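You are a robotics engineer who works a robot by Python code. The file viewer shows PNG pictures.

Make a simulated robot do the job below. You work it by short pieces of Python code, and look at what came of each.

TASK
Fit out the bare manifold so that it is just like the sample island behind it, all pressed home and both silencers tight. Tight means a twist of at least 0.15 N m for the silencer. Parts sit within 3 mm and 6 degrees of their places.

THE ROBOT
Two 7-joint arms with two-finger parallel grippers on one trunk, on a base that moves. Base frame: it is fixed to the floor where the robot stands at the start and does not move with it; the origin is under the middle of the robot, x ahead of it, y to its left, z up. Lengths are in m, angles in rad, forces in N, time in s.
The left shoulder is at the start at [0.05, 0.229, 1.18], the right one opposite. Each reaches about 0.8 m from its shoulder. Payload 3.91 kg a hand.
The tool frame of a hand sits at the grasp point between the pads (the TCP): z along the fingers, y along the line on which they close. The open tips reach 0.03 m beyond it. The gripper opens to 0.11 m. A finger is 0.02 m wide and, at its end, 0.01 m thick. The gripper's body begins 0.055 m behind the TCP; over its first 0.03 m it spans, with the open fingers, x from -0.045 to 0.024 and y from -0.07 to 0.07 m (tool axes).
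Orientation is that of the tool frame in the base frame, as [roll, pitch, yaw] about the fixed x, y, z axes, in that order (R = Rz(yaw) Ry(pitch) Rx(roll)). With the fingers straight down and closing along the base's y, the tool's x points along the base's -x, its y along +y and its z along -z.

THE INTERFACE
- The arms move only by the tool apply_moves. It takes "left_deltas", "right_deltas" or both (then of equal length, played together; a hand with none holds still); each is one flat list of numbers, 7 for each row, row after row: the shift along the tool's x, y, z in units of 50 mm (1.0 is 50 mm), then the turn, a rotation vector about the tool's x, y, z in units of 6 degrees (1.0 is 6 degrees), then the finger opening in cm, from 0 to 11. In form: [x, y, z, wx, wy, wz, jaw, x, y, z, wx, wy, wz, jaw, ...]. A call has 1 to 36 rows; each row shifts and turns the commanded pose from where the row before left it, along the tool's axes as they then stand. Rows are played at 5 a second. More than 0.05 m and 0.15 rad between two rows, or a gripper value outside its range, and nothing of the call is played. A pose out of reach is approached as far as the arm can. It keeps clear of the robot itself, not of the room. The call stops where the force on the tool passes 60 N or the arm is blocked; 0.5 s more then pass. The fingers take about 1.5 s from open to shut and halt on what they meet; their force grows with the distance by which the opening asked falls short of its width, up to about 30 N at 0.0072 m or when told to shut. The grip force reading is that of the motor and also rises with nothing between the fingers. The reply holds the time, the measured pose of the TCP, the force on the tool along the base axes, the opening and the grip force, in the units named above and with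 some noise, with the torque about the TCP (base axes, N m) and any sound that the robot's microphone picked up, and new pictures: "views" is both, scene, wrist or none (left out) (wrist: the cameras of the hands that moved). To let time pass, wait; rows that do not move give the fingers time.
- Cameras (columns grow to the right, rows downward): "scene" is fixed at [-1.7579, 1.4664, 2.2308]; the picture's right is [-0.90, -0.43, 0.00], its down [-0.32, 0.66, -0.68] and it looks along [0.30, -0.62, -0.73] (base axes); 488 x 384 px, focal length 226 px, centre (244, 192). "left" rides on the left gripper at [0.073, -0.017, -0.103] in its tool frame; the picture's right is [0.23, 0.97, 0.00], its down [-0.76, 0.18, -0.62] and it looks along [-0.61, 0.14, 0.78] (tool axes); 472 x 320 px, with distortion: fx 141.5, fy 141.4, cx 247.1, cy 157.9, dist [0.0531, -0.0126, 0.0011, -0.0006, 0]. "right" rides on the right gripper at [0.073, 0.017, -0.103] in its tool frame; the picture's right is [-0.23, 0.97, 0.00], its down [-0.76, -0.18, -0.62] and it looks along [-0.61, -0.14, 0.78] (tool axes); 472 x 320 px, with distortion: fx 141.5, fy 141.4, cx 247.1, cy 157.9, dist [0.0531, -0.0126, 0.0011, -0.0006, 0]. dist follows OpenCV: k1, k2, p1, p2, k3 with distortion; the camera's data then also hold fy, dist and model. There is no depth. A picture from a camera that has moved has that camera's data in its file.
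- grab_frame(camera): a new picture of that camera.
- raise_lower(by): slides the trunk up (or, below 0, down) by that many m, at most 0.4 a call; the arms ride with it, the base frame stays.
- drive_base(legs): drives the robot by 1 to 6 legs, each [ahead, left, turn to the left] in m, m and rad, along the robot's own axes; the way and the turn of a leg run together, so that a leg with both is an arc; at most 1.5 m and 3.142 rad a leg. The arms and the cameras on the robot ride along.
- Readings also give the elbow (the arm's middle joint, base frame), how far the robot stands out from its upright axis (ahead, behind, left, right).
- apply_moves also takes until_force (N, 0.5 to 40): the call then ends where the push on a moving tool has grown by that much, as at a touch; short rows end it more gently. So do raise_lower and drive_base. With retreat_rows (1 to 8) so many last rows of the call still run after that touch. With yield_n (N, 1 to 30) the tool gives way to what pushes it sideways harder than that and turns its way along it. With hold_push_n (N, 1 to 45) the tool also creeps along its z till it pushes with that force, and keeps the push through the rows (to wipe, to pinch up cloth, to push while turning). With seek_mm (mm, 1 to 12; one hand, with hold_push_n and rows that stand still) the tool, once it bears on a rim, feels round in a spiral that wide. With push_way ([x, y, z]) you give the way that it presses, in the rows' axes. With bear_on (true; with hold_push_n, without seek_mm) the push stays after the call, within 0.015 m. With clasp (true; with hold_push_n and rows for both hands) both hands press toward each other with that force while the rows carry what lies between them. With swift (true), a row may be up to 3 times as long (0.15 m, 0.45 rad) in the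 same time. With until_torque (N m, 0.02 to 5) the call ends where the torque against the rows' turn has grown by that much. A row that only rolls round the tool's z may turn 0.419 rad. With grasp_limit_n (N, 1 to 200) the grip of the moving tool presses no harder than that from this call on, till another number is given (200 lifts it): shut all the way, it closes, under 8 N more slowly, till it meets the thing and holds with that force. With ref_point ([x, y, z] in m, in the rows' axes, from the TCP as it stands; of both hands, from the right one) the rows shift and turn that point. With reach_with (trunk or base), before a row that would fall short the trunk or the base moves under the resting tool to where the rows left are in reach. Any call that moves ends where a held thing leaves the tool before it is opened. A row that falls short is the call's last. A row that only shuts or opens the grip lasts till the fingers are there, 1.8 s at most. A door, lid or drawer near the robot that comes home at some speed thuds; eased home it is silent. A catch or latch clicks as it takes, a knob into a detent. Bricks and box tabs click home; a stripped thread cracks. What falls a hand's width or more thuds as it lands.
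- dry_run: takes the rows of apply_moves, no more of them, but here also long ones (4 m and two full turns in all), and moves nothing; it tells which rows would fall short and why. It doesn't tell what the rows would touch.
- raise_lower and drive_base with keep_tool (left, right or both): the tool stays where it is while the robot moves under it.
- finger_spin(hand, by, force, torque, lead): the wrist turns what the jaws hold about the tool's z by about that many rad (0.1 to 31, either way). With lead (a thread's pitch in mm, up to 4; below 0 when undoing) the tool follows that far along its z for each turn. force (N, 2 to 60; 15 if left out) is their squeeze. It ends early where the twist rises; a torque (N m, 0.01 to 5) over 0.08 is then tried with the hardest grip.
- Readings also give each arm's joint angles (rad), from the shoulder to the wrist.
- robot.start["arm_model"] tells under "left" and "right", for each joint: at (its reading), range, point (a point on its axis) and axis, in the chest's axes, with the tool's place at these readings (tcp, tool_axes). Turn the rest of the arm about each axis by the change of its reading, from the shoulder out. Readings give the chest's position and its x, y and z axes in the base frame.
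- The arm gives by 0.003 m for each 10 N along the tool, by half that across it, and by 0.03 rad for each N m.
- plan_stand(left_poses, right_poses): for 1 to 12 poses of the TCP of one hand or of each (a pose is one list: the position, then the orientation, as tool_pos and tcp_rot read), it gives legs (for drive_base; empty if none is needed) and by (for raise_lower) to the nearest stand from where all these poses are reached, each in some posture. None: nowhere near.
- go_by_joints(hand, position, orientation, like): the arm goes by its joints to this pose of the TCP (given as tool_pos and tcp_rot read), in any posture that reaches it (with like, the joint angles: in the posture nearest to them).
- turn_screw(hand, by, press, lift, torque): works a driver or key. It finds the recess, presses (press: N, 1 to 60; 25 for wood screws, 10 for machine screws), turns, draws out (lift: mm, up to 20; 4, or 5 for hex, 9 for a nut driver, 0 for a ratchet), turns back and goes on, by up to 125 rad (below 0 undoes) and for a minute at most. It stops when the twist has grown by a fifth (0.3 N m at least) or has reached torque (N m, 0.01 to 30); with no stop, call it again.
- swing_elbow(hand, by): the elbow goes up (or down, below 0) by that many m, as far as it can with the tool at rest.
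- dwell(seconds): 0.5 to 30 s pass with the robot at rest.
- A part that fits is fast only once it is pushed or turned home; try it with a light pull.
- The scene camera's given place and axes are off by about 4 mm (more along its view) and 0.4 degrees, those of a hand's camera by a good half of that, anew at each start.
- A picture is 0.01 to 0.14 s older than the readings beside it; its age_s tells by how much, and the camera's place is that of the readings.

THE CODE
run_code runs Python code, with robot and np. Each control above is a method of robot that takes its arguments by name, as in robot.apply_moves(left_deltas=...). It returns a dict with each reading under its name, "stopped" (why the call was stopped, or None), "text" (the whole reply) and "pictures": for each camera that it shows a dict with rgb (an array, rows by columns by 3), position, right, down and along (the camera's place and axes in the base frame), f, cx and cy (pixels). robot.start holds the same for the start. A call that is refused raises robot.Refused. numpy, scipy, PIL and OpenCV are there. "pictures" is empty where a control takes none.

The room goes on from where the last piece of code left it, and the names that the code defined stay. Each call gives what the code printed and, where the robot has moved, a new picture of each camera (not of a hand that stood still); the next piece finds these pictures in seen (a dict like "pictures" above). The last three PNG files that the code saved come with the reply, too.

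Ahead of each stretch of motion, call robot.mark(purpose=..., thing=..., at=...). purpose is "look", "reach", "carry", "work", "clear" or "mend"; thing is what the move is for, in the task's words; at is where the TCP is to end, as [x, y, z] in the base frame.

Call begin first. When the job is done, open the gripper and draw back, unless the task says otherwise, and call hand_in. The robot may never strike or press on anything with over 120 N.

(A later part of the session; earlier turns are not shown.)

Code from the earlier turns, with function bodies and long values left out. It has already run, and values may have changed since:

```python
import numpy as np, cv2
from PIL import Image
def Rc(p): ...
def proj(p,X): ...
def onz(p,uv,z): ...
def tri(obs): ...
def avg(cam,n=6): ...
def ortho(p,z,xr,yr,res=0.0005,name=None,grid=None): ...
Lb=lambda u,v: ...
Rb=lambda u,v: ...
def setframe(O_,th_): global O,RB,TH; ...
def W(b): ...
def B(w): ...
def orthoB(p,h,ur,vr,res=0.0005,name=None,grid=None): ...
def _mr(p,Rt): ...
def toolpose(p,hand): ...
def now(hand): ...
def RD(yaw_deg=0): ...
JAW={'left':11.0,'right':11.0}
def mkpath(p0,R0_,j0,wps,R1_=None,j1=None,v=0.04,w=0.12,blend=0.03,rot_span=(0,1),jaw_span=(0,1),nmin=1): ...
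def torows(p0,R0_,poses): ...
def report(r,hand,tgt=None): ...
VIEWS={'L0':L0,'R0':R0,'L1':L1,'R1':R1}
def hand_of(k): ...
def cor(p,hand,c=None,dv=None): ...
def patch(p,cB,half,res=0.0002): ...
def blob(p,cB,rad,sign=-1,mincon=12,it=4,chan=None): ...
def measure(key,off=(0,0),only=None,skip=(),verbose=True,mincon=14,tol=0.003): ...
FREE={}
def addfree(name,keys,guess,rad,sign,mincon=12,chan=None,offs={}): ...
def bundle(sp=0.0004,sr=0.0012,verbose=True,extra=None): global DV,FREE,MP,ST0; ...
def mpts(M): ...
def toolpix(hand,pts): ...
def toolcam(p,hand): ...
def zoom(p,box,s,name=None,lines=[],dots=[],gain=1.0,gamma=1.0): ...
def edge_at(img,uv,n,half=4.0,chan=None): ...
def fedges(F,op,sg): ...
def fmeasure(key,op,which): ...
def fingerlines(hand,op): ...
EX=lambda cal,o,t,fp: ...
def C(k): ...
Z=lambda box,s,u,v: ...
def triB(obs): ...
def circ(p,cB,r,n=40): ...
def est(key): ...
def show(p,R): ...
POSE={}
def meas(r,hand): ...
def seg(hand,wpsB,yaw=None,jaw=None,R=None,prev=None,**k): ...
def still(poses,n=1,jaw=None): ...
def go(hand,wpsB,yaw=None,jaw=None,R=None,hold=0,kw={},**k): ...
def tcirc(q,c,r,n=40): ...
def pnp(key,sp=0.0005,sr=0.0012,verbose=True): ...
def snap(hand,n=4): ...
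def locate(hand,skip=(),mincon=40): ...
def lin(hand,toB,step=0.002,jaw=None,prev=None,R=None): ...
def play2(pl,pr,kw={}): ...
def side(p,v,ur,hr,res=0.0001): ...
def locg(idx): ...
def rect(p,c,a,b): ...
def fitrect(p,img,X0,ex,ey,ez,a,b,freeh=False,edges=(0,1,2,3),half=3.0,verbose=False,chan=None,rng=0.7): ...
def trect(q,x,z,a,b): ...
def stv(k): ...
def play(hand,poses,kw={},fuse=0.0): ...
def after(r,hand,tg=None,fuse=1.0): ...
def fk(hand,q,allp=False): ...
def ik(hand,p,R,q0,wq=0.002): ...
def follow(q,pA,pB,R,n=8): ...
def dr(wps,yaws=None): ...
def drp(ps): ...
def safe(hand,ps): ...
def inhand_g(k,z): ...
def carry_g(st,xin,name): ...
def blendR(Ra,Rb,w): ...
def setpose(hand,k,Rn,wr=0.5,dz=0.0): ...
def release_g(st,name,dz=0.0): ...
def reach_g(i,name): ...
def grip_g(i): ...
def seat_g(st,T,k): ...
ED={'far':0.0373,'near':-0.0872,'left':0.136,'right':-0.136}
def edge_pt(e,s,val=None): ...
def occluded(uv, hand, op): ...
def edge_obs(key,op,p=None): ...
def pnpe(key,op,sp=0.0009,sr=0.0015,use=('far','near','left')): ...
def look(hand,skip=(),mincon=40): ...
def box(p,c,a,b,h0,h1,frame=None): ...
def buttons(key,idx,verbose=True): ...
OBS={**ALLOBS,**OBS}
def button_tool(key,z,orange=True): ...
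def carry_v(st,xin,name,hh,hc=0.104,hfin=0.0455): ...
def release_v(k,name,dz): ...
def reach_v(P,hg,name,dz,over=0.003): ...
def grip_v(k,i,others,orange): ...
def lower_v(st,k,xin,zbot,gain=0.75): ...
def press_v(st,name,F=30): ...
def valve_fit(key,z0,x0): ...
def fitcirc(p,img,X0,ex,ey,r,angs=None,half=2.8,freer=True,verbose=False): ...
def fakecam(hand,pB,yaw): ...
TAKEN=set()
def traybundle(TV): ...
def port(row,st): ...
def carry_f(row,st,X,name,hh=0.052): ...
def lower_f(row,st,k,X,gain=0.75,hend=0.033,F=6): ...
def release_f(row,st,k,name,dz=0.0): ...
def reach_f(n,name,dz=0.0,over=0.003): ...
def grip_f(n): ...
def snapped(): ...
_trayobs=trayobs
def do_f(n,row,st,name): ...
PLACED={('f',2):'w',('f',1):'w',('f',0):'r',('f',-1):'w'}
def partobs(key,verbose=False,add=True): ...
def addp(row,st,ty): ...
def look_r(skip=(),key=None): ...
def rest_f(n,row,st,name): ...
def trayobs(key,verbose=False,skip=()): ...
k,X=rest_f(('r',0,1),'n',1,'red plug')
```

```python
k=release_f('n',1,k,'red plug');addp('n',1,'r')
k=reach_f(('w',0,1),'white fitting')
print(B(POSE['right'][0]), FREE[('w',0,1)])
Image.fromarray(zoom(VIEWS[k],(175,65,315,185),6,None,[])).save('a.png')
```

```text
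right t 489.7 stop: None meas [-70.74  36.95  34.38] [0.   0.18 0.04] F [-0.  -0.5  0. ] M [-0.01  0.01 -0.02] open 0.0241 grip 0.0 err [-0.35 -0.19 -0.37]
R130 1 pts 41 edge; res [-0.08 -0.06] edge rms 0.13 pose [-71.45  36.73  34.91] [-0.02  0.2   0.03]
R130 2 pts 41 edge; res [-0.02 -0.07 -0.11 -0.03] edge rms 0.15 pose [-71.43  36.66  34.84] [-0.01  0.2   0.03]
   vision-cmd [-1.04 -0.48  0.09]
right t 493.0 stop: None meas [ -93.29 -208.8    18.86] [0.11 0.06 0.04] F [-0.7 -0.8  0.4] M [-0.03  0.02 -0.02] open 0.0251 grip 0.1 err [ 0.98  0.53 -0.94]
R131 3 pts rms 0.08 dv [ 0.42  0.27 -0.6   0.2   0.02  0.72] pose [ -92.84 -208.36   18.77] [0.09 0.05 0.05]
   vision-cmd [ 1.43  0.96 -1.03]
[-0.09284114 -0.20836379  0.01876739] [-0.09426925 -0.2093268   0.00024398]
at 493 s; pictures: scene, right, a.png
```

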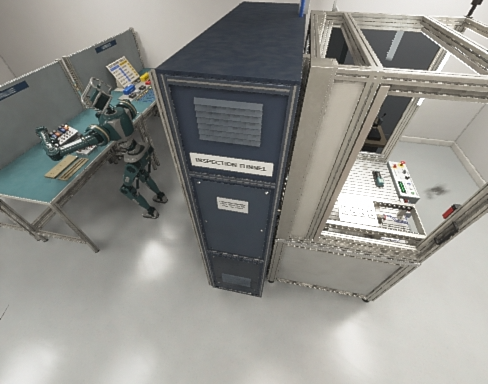

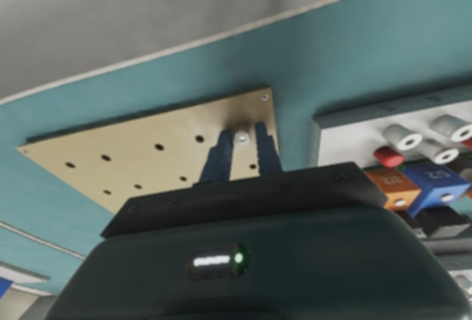

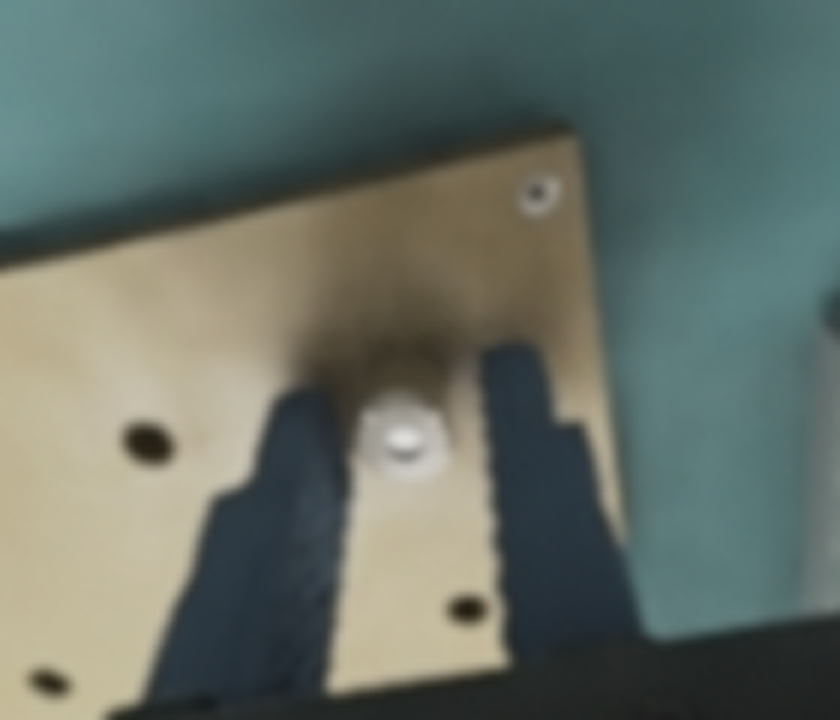

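```python
k,X=rest_f(('w',0,1),'n',2,'white fitting')
```

```text
right t 494.2 stop: None meas [ -93.3  -210.4    16.85] [0.05 0.07 0.08] F [-0.7 -0.6  0.3] M [0.   0.01 0.01] open 0.0146 grip 30.0 err [ 0.54 -1.36  0.05]
R132 3 pts rms 0.097 dv [-0.74  0.57 -0.54 -0.07  0.01  0.29] pose [ -93.62 -209.42   16.6 ] [0.06 0.08 0.05]
   part top in tool by map [ 0.63  0.08 16.36]
right t 497.9 stop: None meas [-72.43  72.94  51.39] [0.01 0.08 0.08] F [ 0.4 -0.1 -0.3] M [-0.01 -0.02  0.02] open 0.0146 grip 29.6 err [-2.25 -0.96 -0.11]
R133 0 pts 41 edge; res [] edge rms 0.07 pose [-72.47  73.61  51.75] [-0.03  0.1   0.07]
R133 1 pts 41 edge; res [-0.07 -0.48] edge rms 0.08 pose [-72.97  73.14  53.05] [-0.03  0.09  0.06]
   vision-cmd [-2.79 -0.75  1.55]
   correct by [2.75 0.78]
right t 501.3 stop: stopped in row 15 (right hand): the force on the tool changed by as much as was asked; the commanded pose now lies on the row's line, as far along as the tool got meas [-69.27  74.07  35.01] [-0.    0.21  0.13] F [-4.6 -1.2  0.8] M [-0.01  0.04  0.02] open 0.0146 grip 29.6 err [1.63 0.34 9.01]
    ['heard: snap', "stopped in row 15 (right hand): the force on the tool changed by as much as was asked; the commanded pose now lies on the row's line, as far along as the tool got"]
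R134 0 pts 37 edge; res [] edge rms 0.07 pose [-70.13  74.45  34.7 ] [-0.04  0.24  0.13]
R134 1 pts 37 edge; res [0.04 0.44] edge rms 0.08 pose [-70.3   74.37  35.21] [-0.05  0.25  0.12]
   vision-cmd [-1.02  0.3   0.2 ]
   top at [-70.9   74.43  18.85] tip off [-0.21  0.43]
snapped True
at 501 s; pictures: scene, right, b.png
```

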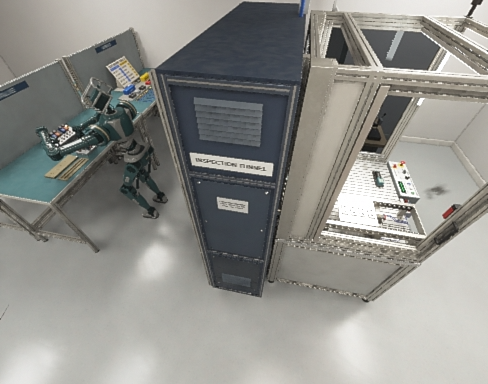

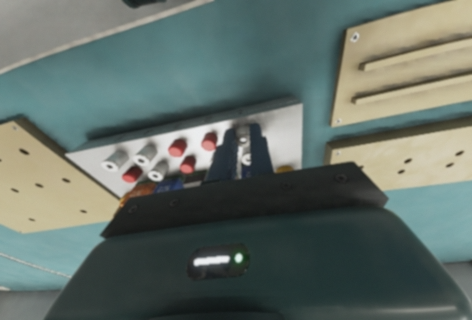

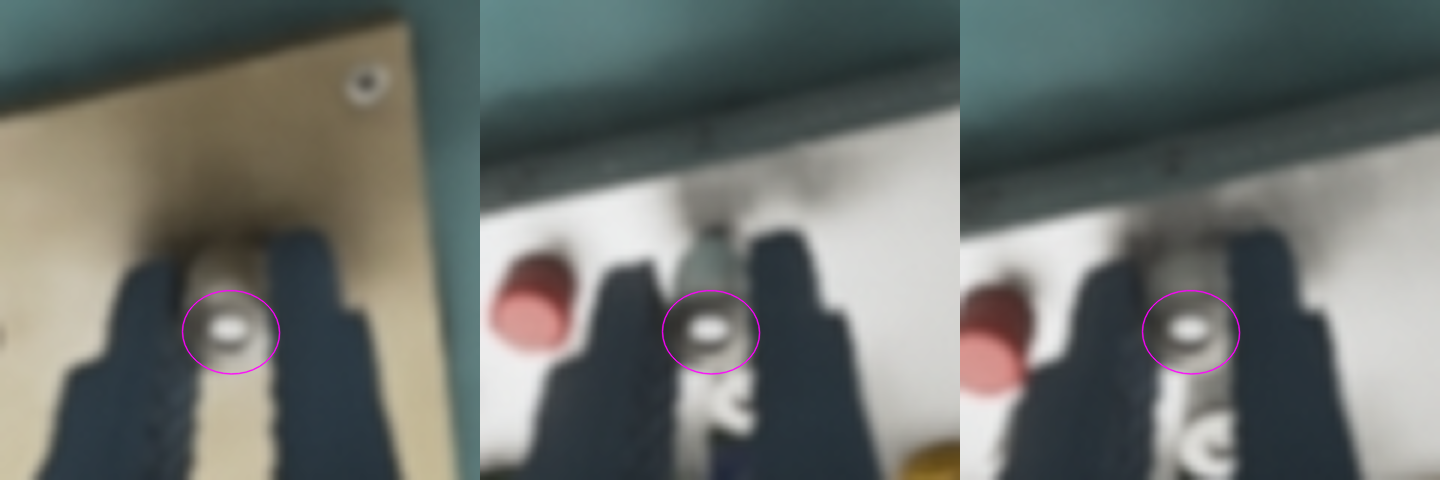

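```python
k=release_f('n',2,k,'white fitting');addp('n',2,'w')
c=B(POSE['right'][0]);print(c)
goal=[-0.03,-0.20,0.16]
robot.mark(purpose='clear',thing='manifold',at=list(W(goal)))
ps=[(W([c[0],c[1],c[2]+0.004]),POSE['right'][1],JAW['right'])]
ps=seg('right',[[c[0],c[1],0.075]],yaw=0,jaw=2.4,v=0.03,prev=ps)
ps=seg('right',[[c[0],c[1]-0.03,0.115],goal],yaw=0,jaw=7,v=0.04,blend=0.022,prev=ps)
for p in ps: print((B(p[0])*1000).round(1),round(p[2],1))
safe('right',ps)
```

```text
right t 502.4 stop: None meas [-69.19  73.92  35.01] [0.02 0.11 0.1 ] F [0.9 0.3 0.2] M [ 0.02  0.03 -0.02] open 0.0236 grip 0.1 err [ 1.11 -0.45 -0.2 ]
R135 0 pts 37 edge; res [] edge rms 0.07 pose [-70.05  74.3   34.71] [0.   0.16 0.09]
R135 0 pts 37 edge; res [] edge rms 0.07 pose [-70.05  74.3   34.71] [0.   0.16 0.09]
   vision-cmd [ 0.25 -0.06 -0.49]
[-0.07004775  0.0743038   0.0347126 ]
[-70.   74.3  38.7] 2.4
[-70.   74.3  56.9] 2.4
[-70.   74.3  75. ] 2.4
[-70.   70.8  79.7] 2.8
[-70.   61.   92.8] 3.2
[-69.3  44.1 110.4] 3.6
[-65.3  15.4 120.3] 3.9
[-59.7 -18.6 126.6] 4.3
[-53.8 -54.6 133.2] 4.7
[-47.9 -90.6 139.8] 5.1
[ -42.4 -124.6  146.1] 5.5
[ -37.4 -154.6  151.6] 5.8
[ -33.5 -178.5  156. ] 6.2
[ -30.9 -194.3  158.9] 6.6
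[ -30. -200.  160.] 7.0
at 502 s; pictures: scene, right
```

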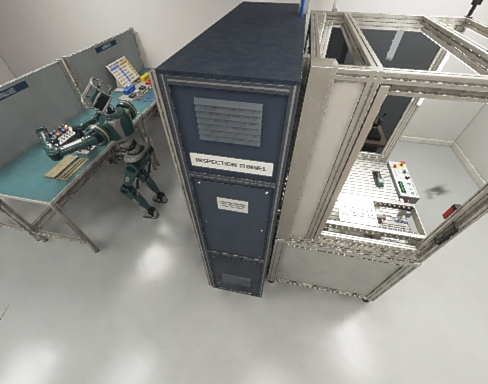

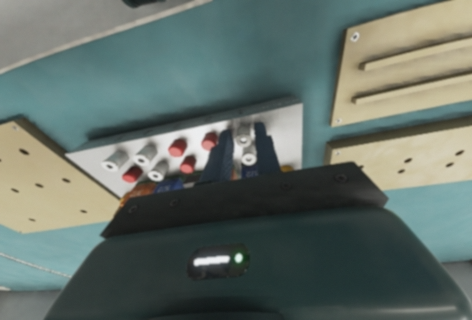

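```python
r=play('right',ps)
kr=snap('right',8);kl=snap('left',8)
def rot180(key,box,s):
    im=Image.fromarray(np.clip(VIEWS[key]['rgb'],0,255).astype(np.uint8)).crop(box)
    return im.resize((im.width*s,im.height*s),Image.BICUBIC).rotate(180)
rot180(kr,(236,60,472,260),5).save('a.png')
rot180(kl,(0,60,236,260),5).save('b.png')
```

```text
right t 505.8 stop: None meas [ -28.02 -201.42  159.89] [-0.09 -0.07  0.2 ] F [-1.   0.6 -1. ] M [-0.02 -0.   -0.02] open 0.0694 grip 0.1 err [ 1.98 -1.42 -0.11]
at 506 s; pictures: scene, right, a.png, b.png
```

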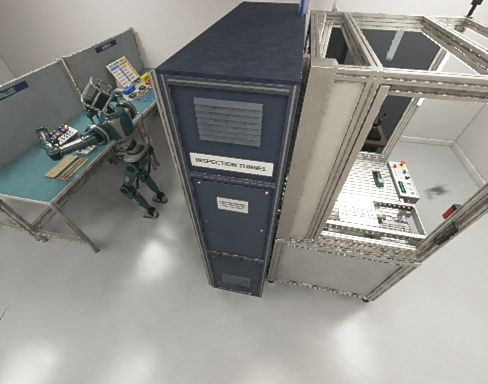

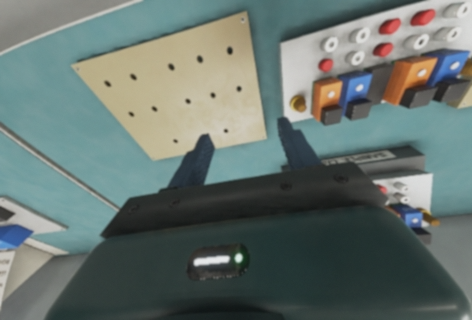

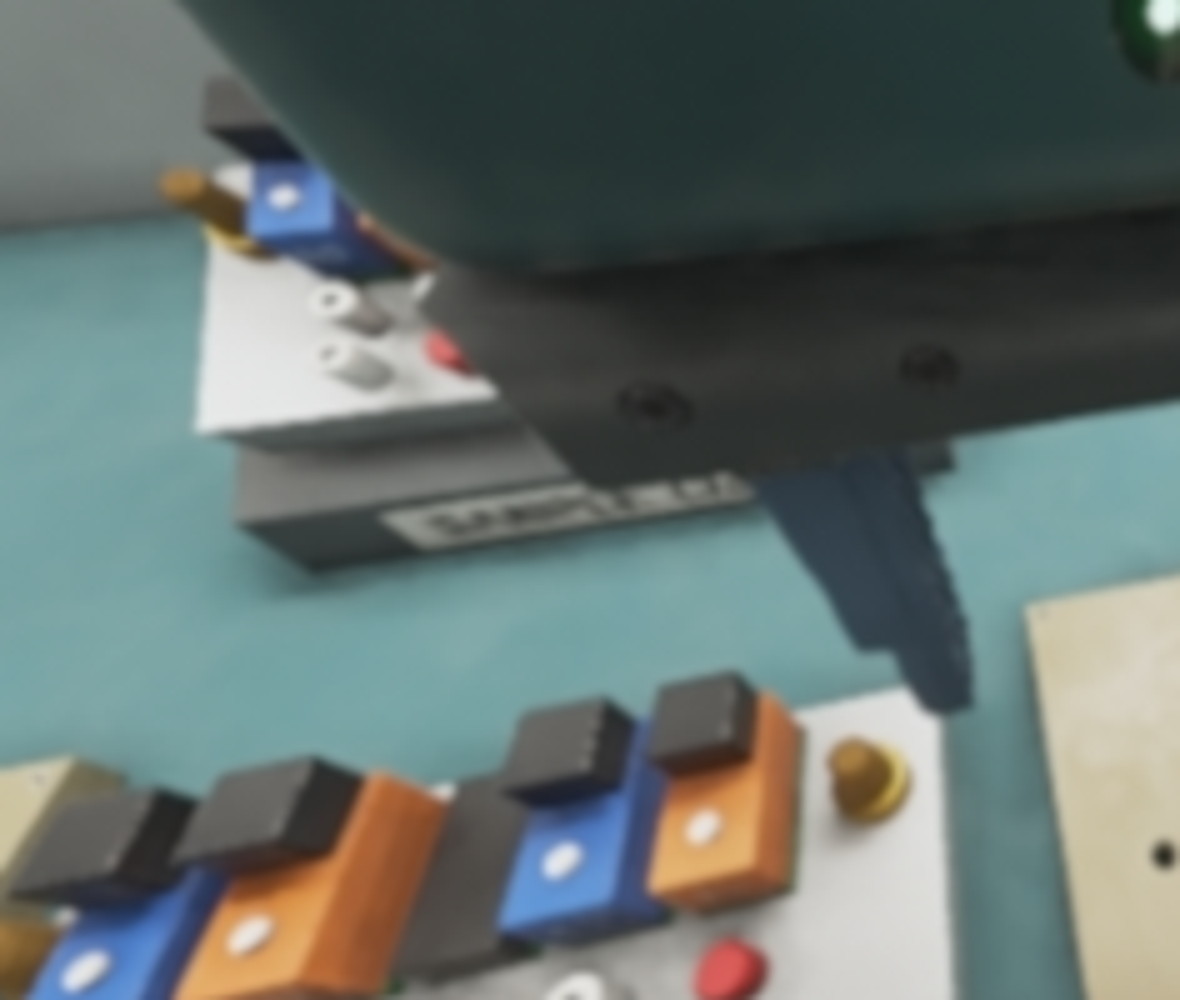

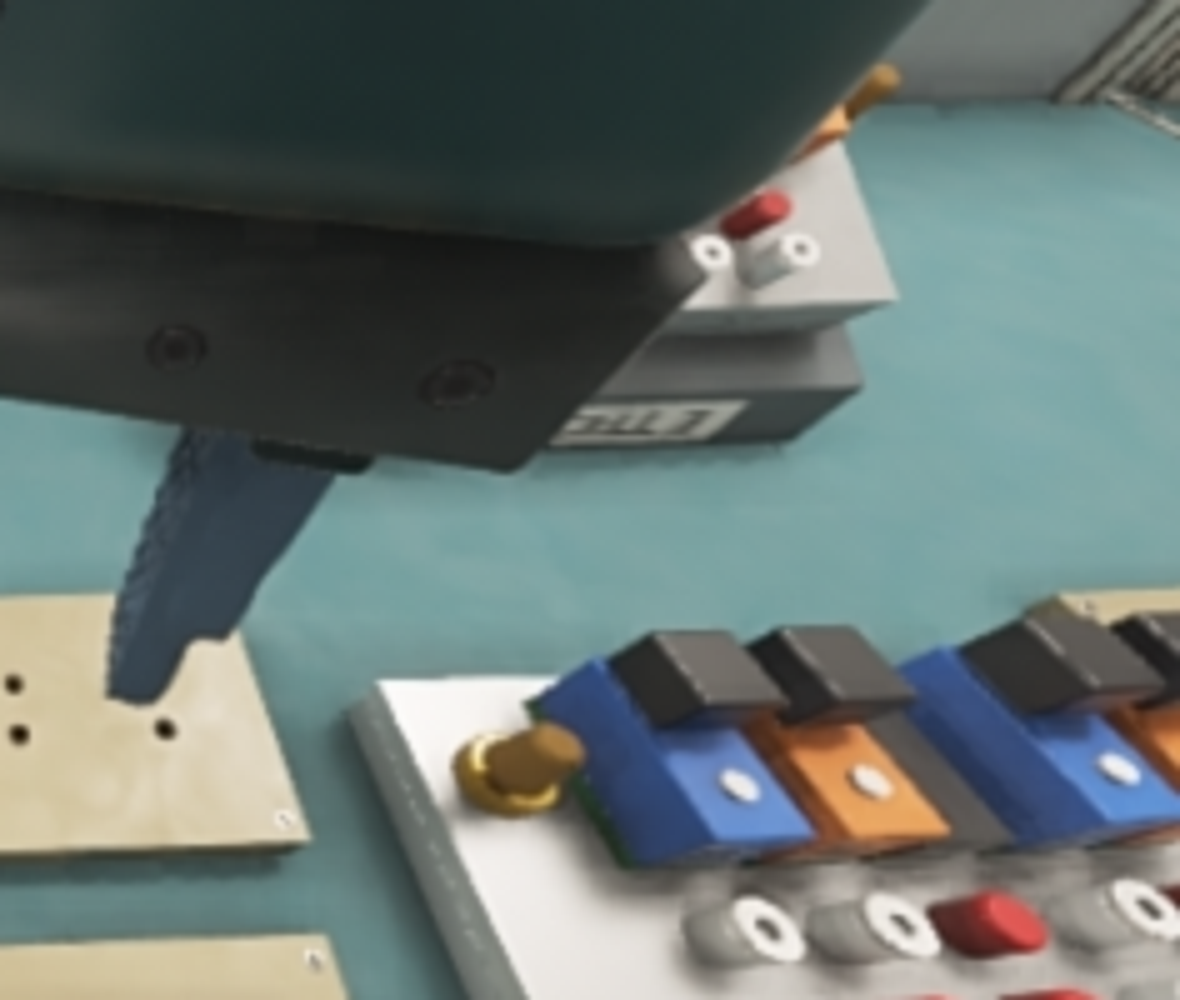

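```python
rot180(kr,(260,0,472,140),6).save('a.png')
rot180(kl,(0,0,212,140),6).save('b.png')
print(list(VIEWS.keys()))
print(PLACED)
import glob;print(glob.glob('*.png'))
```

```text
['L0', 'R0', 'L1', 'R1', 'R2', 'R3', 'R4', 'R5', 'R6', 'R7', 'R8', 'R9', 'R10', 'R11', 'R12', 'R13', 'R14', 'R15', 'R16', 'R17', 'R18', 'R19', 'L20', 'R21', 'L22', 'L23', 'L24', 'L25', 'L26', 'L27', 'L28', 'L29', 'L30', 'L31', 'L32', 'L33', 'L34', 'L35', 'L36', 'L37', 'L38', 'L39', 'L40', 'L41', 'L42', 'L43', 'L44', 'L45', 'L46', 'L47', 'L48', 'L49', 'L50', 'L51', 'L52', 'L53', 'L54', 'L55', 'L56', 'L57', 'L58', 'L59', 'L60', 'L61', 'L62', 'L63', 'L64', 'L65', 'L66', 'L67', 'L68', 'L69', 'L70', 'L71', 'L72', 'L73', 'L74', 'L75', 'L76', 'L77', 'L78', 'L79', 'L80', 'L81', 'L82', 'R83', 'R84', 'L85', 'R86', 'R87', 'R88', 'R89', 'R90', 'R91', 'R92', 'R93', 'R94', 'R95', 'R96', 'R97', 'R98', 'R99', 'R100', 'R101', 'R102', 'R103', 'R104', 'R105', 'R106', 'R107', 'R108', 'R109', 'R110', 'R111', 'R112', 'R113', 'R114', 'R115', 'R116', 'R117', 'R118', 'R119', 'R120', 'R121', 'R122', 'R123', 'R124', 'R125', 'R126', 'R127', 'R128', 'R129', 'R130', 'R131', 'R132', 'R133', 'R134', 'R135', 'R136', 'L137']
{('f', 2): 'w', ('f', 1): 'w', ('f', 0): 'r', ('f', -1): 'w', ('f', -2): 'r', ('n', -2): 'w', ('n', -1): 'w', ('n', 0): 'r', ('n', 1): 'r', ('n', 2): 'w'}
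['a.png', 'c.png', 'b.png']
at 506 s; pictures: a.png, b.png
```

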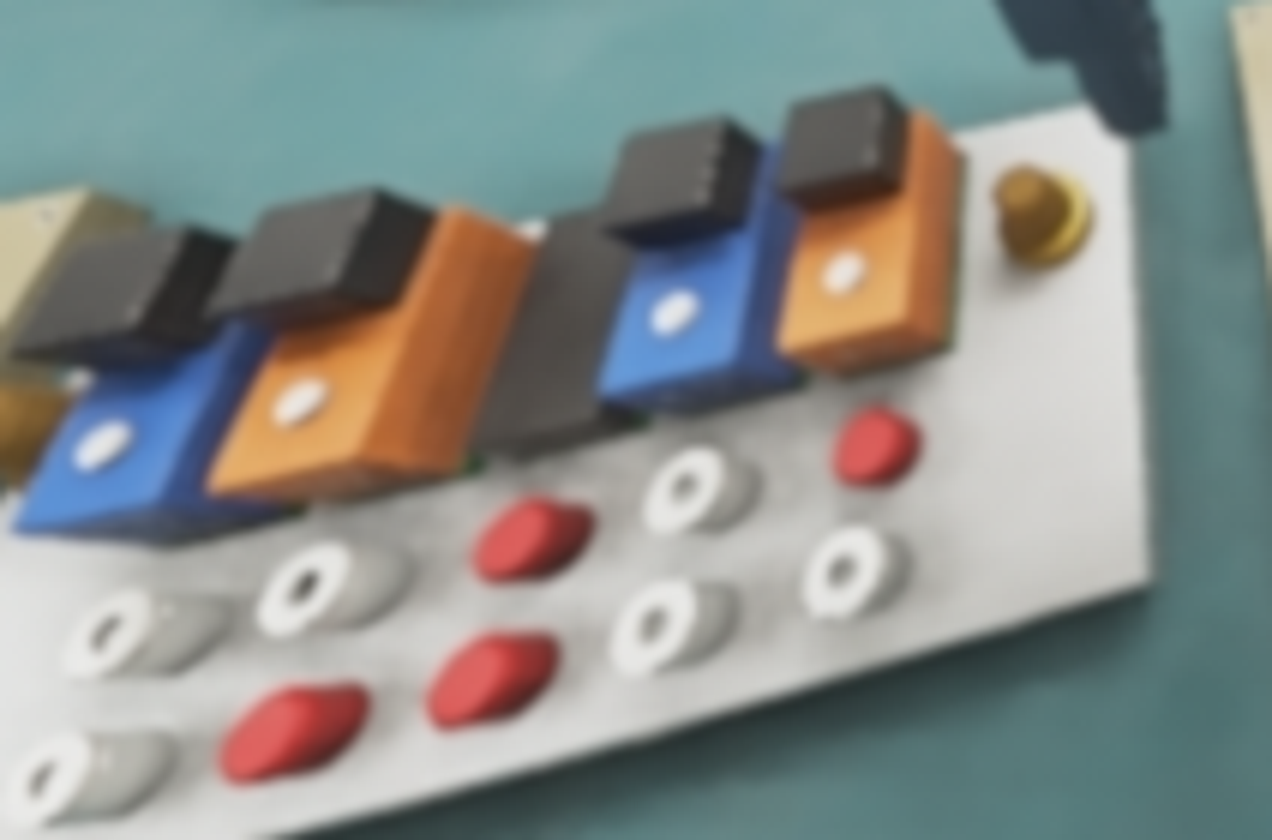

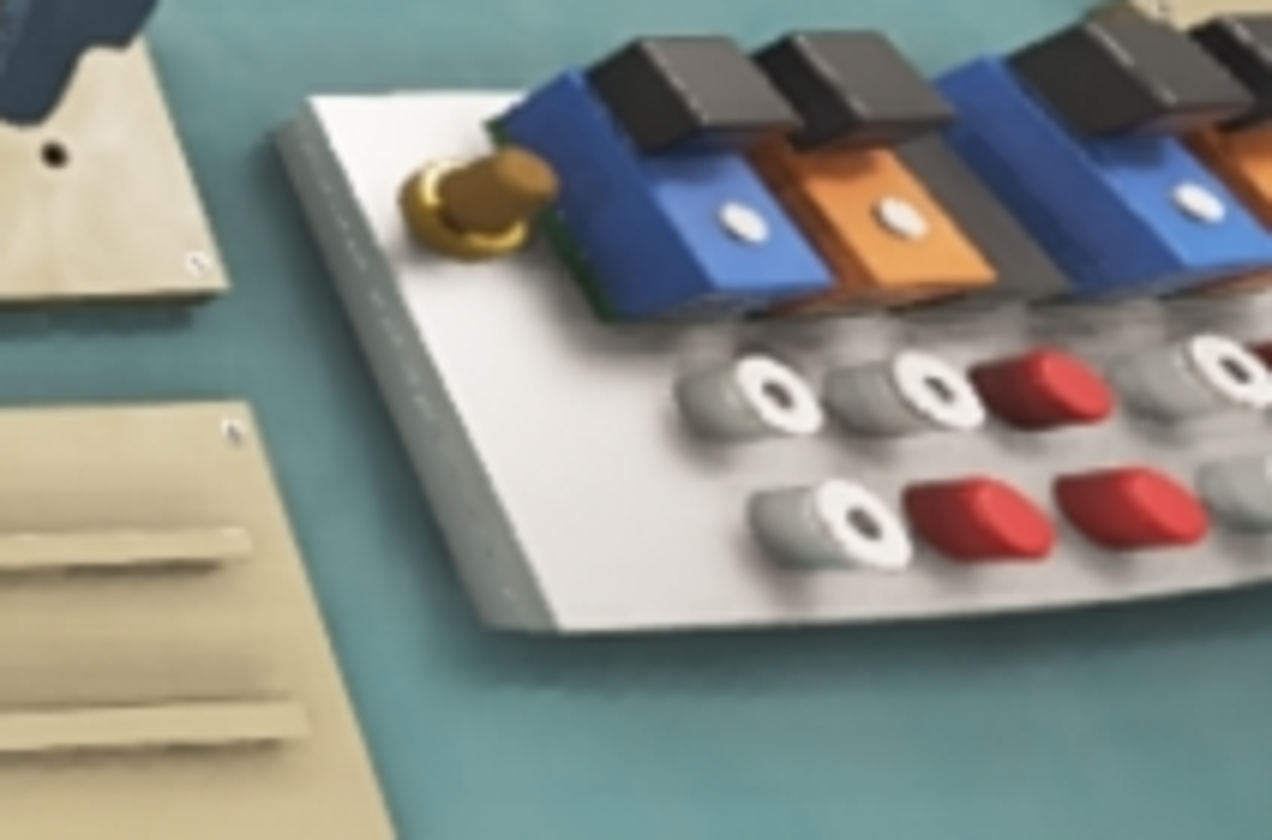

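```python
ims=[np.clip(VIEWS[kk]['rgb'],0,255).astype(np.uint8) for kk in('L0','R0','L1','R1')]
im=Image.fromarray(np.vstack([np.hstack(ims[:2]),np.hstack(ims[2:])]))
im.resize((im.width*3//2,im.height*3//2),Image.BICUBIC).save('a.png')
```

```text
at 506 s; pictures: a.png
```

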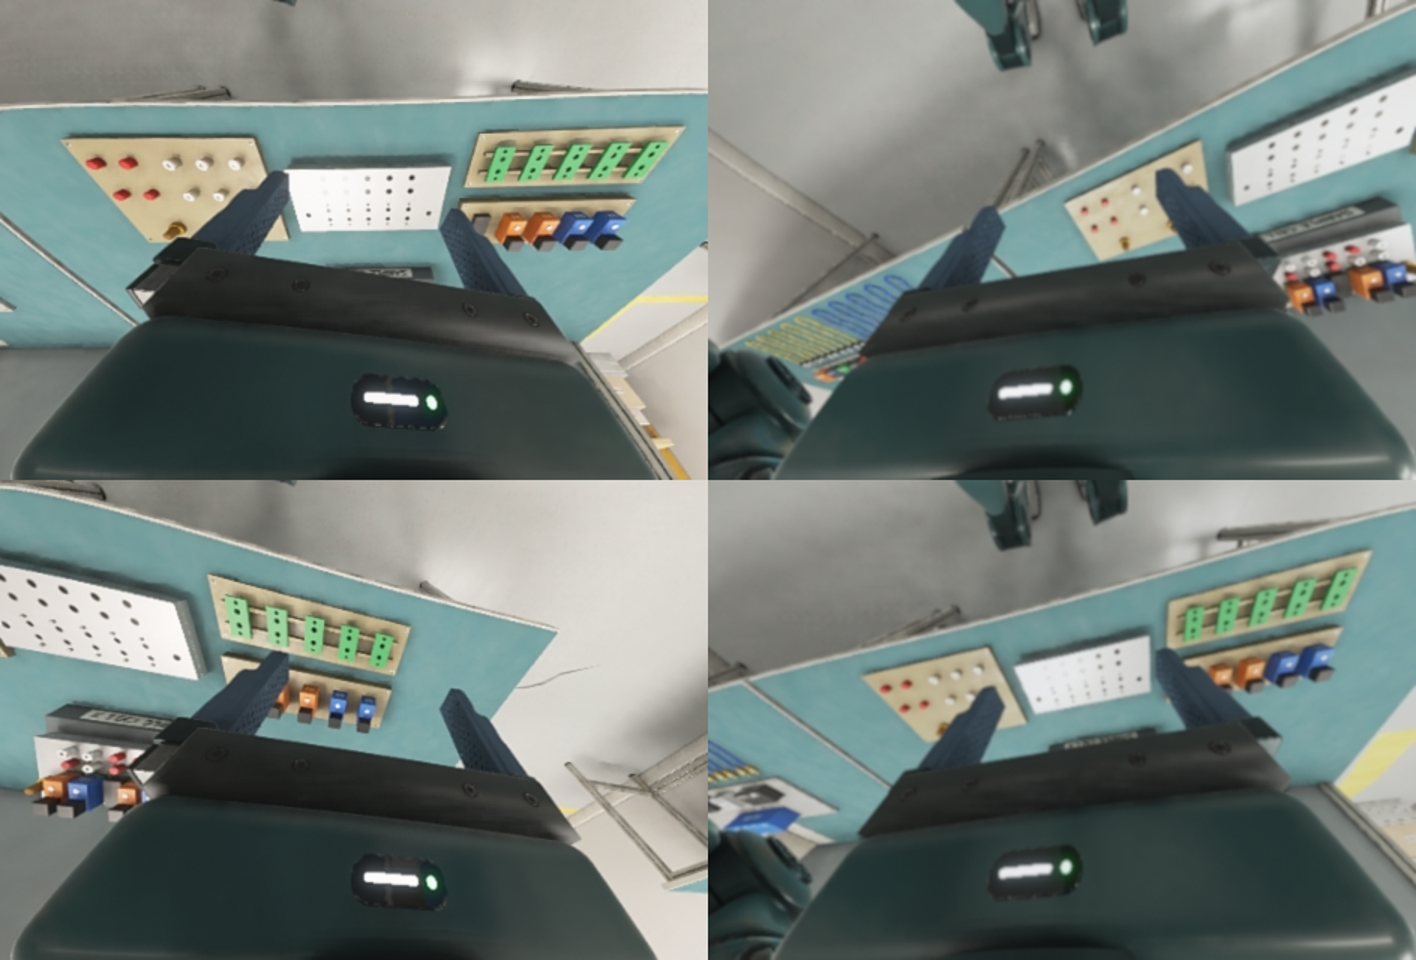

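```python
a=rot180('R0',(362,125,472,220),8);b=rot180('L1',(10,140,120,235),8)
Image.fromarray(np.hstack([np.array(a),np.array(b)])).save('a.png')
```

```text
at 506 s; pictures: a.png
```

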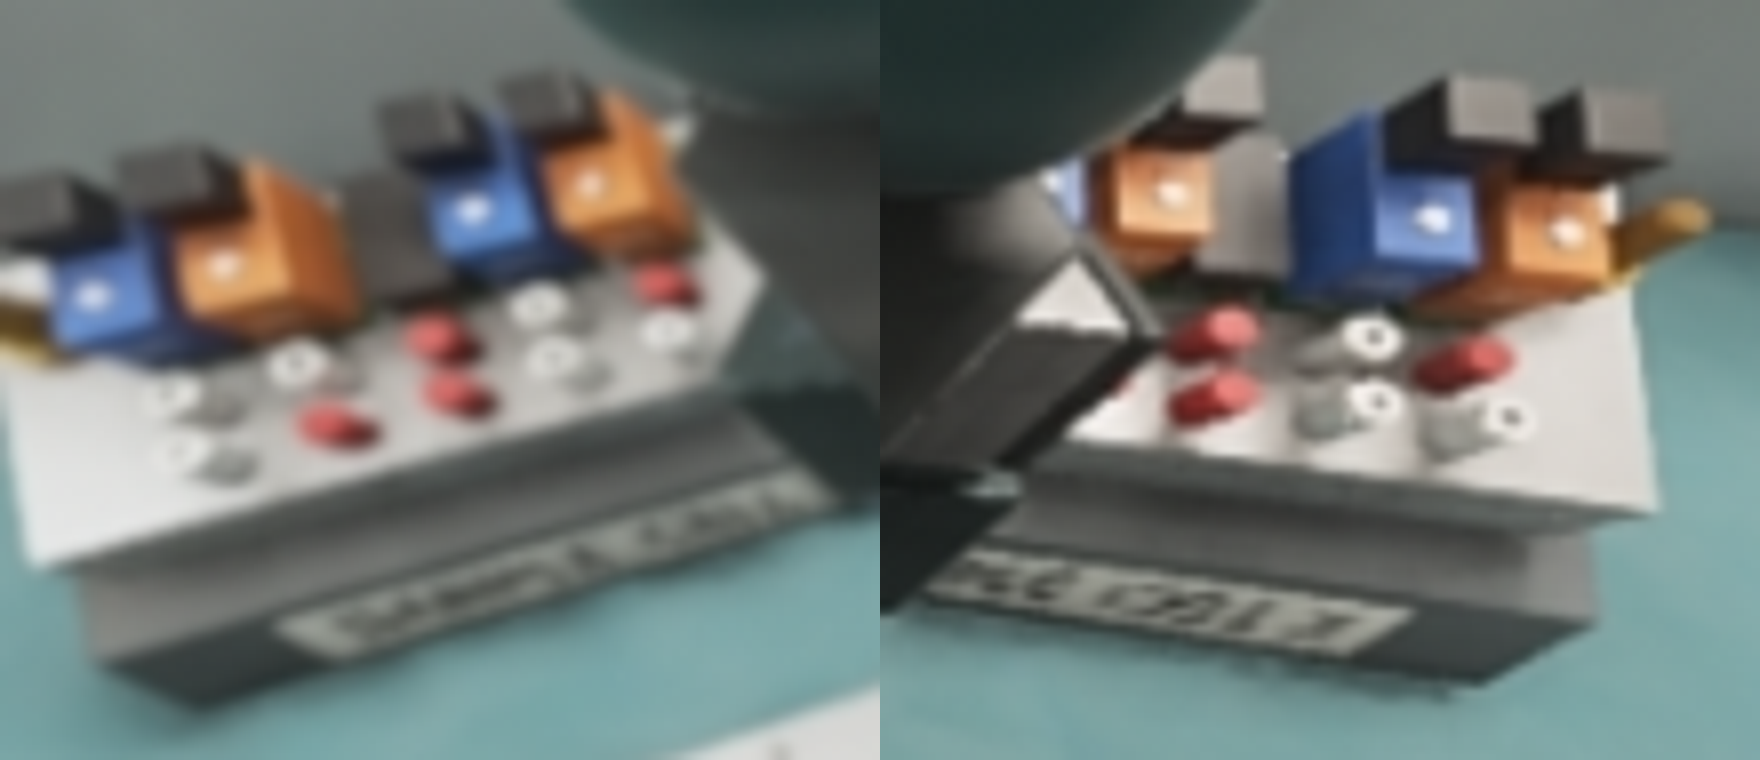

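Request:
hand_in()

```text
Handed in.
```

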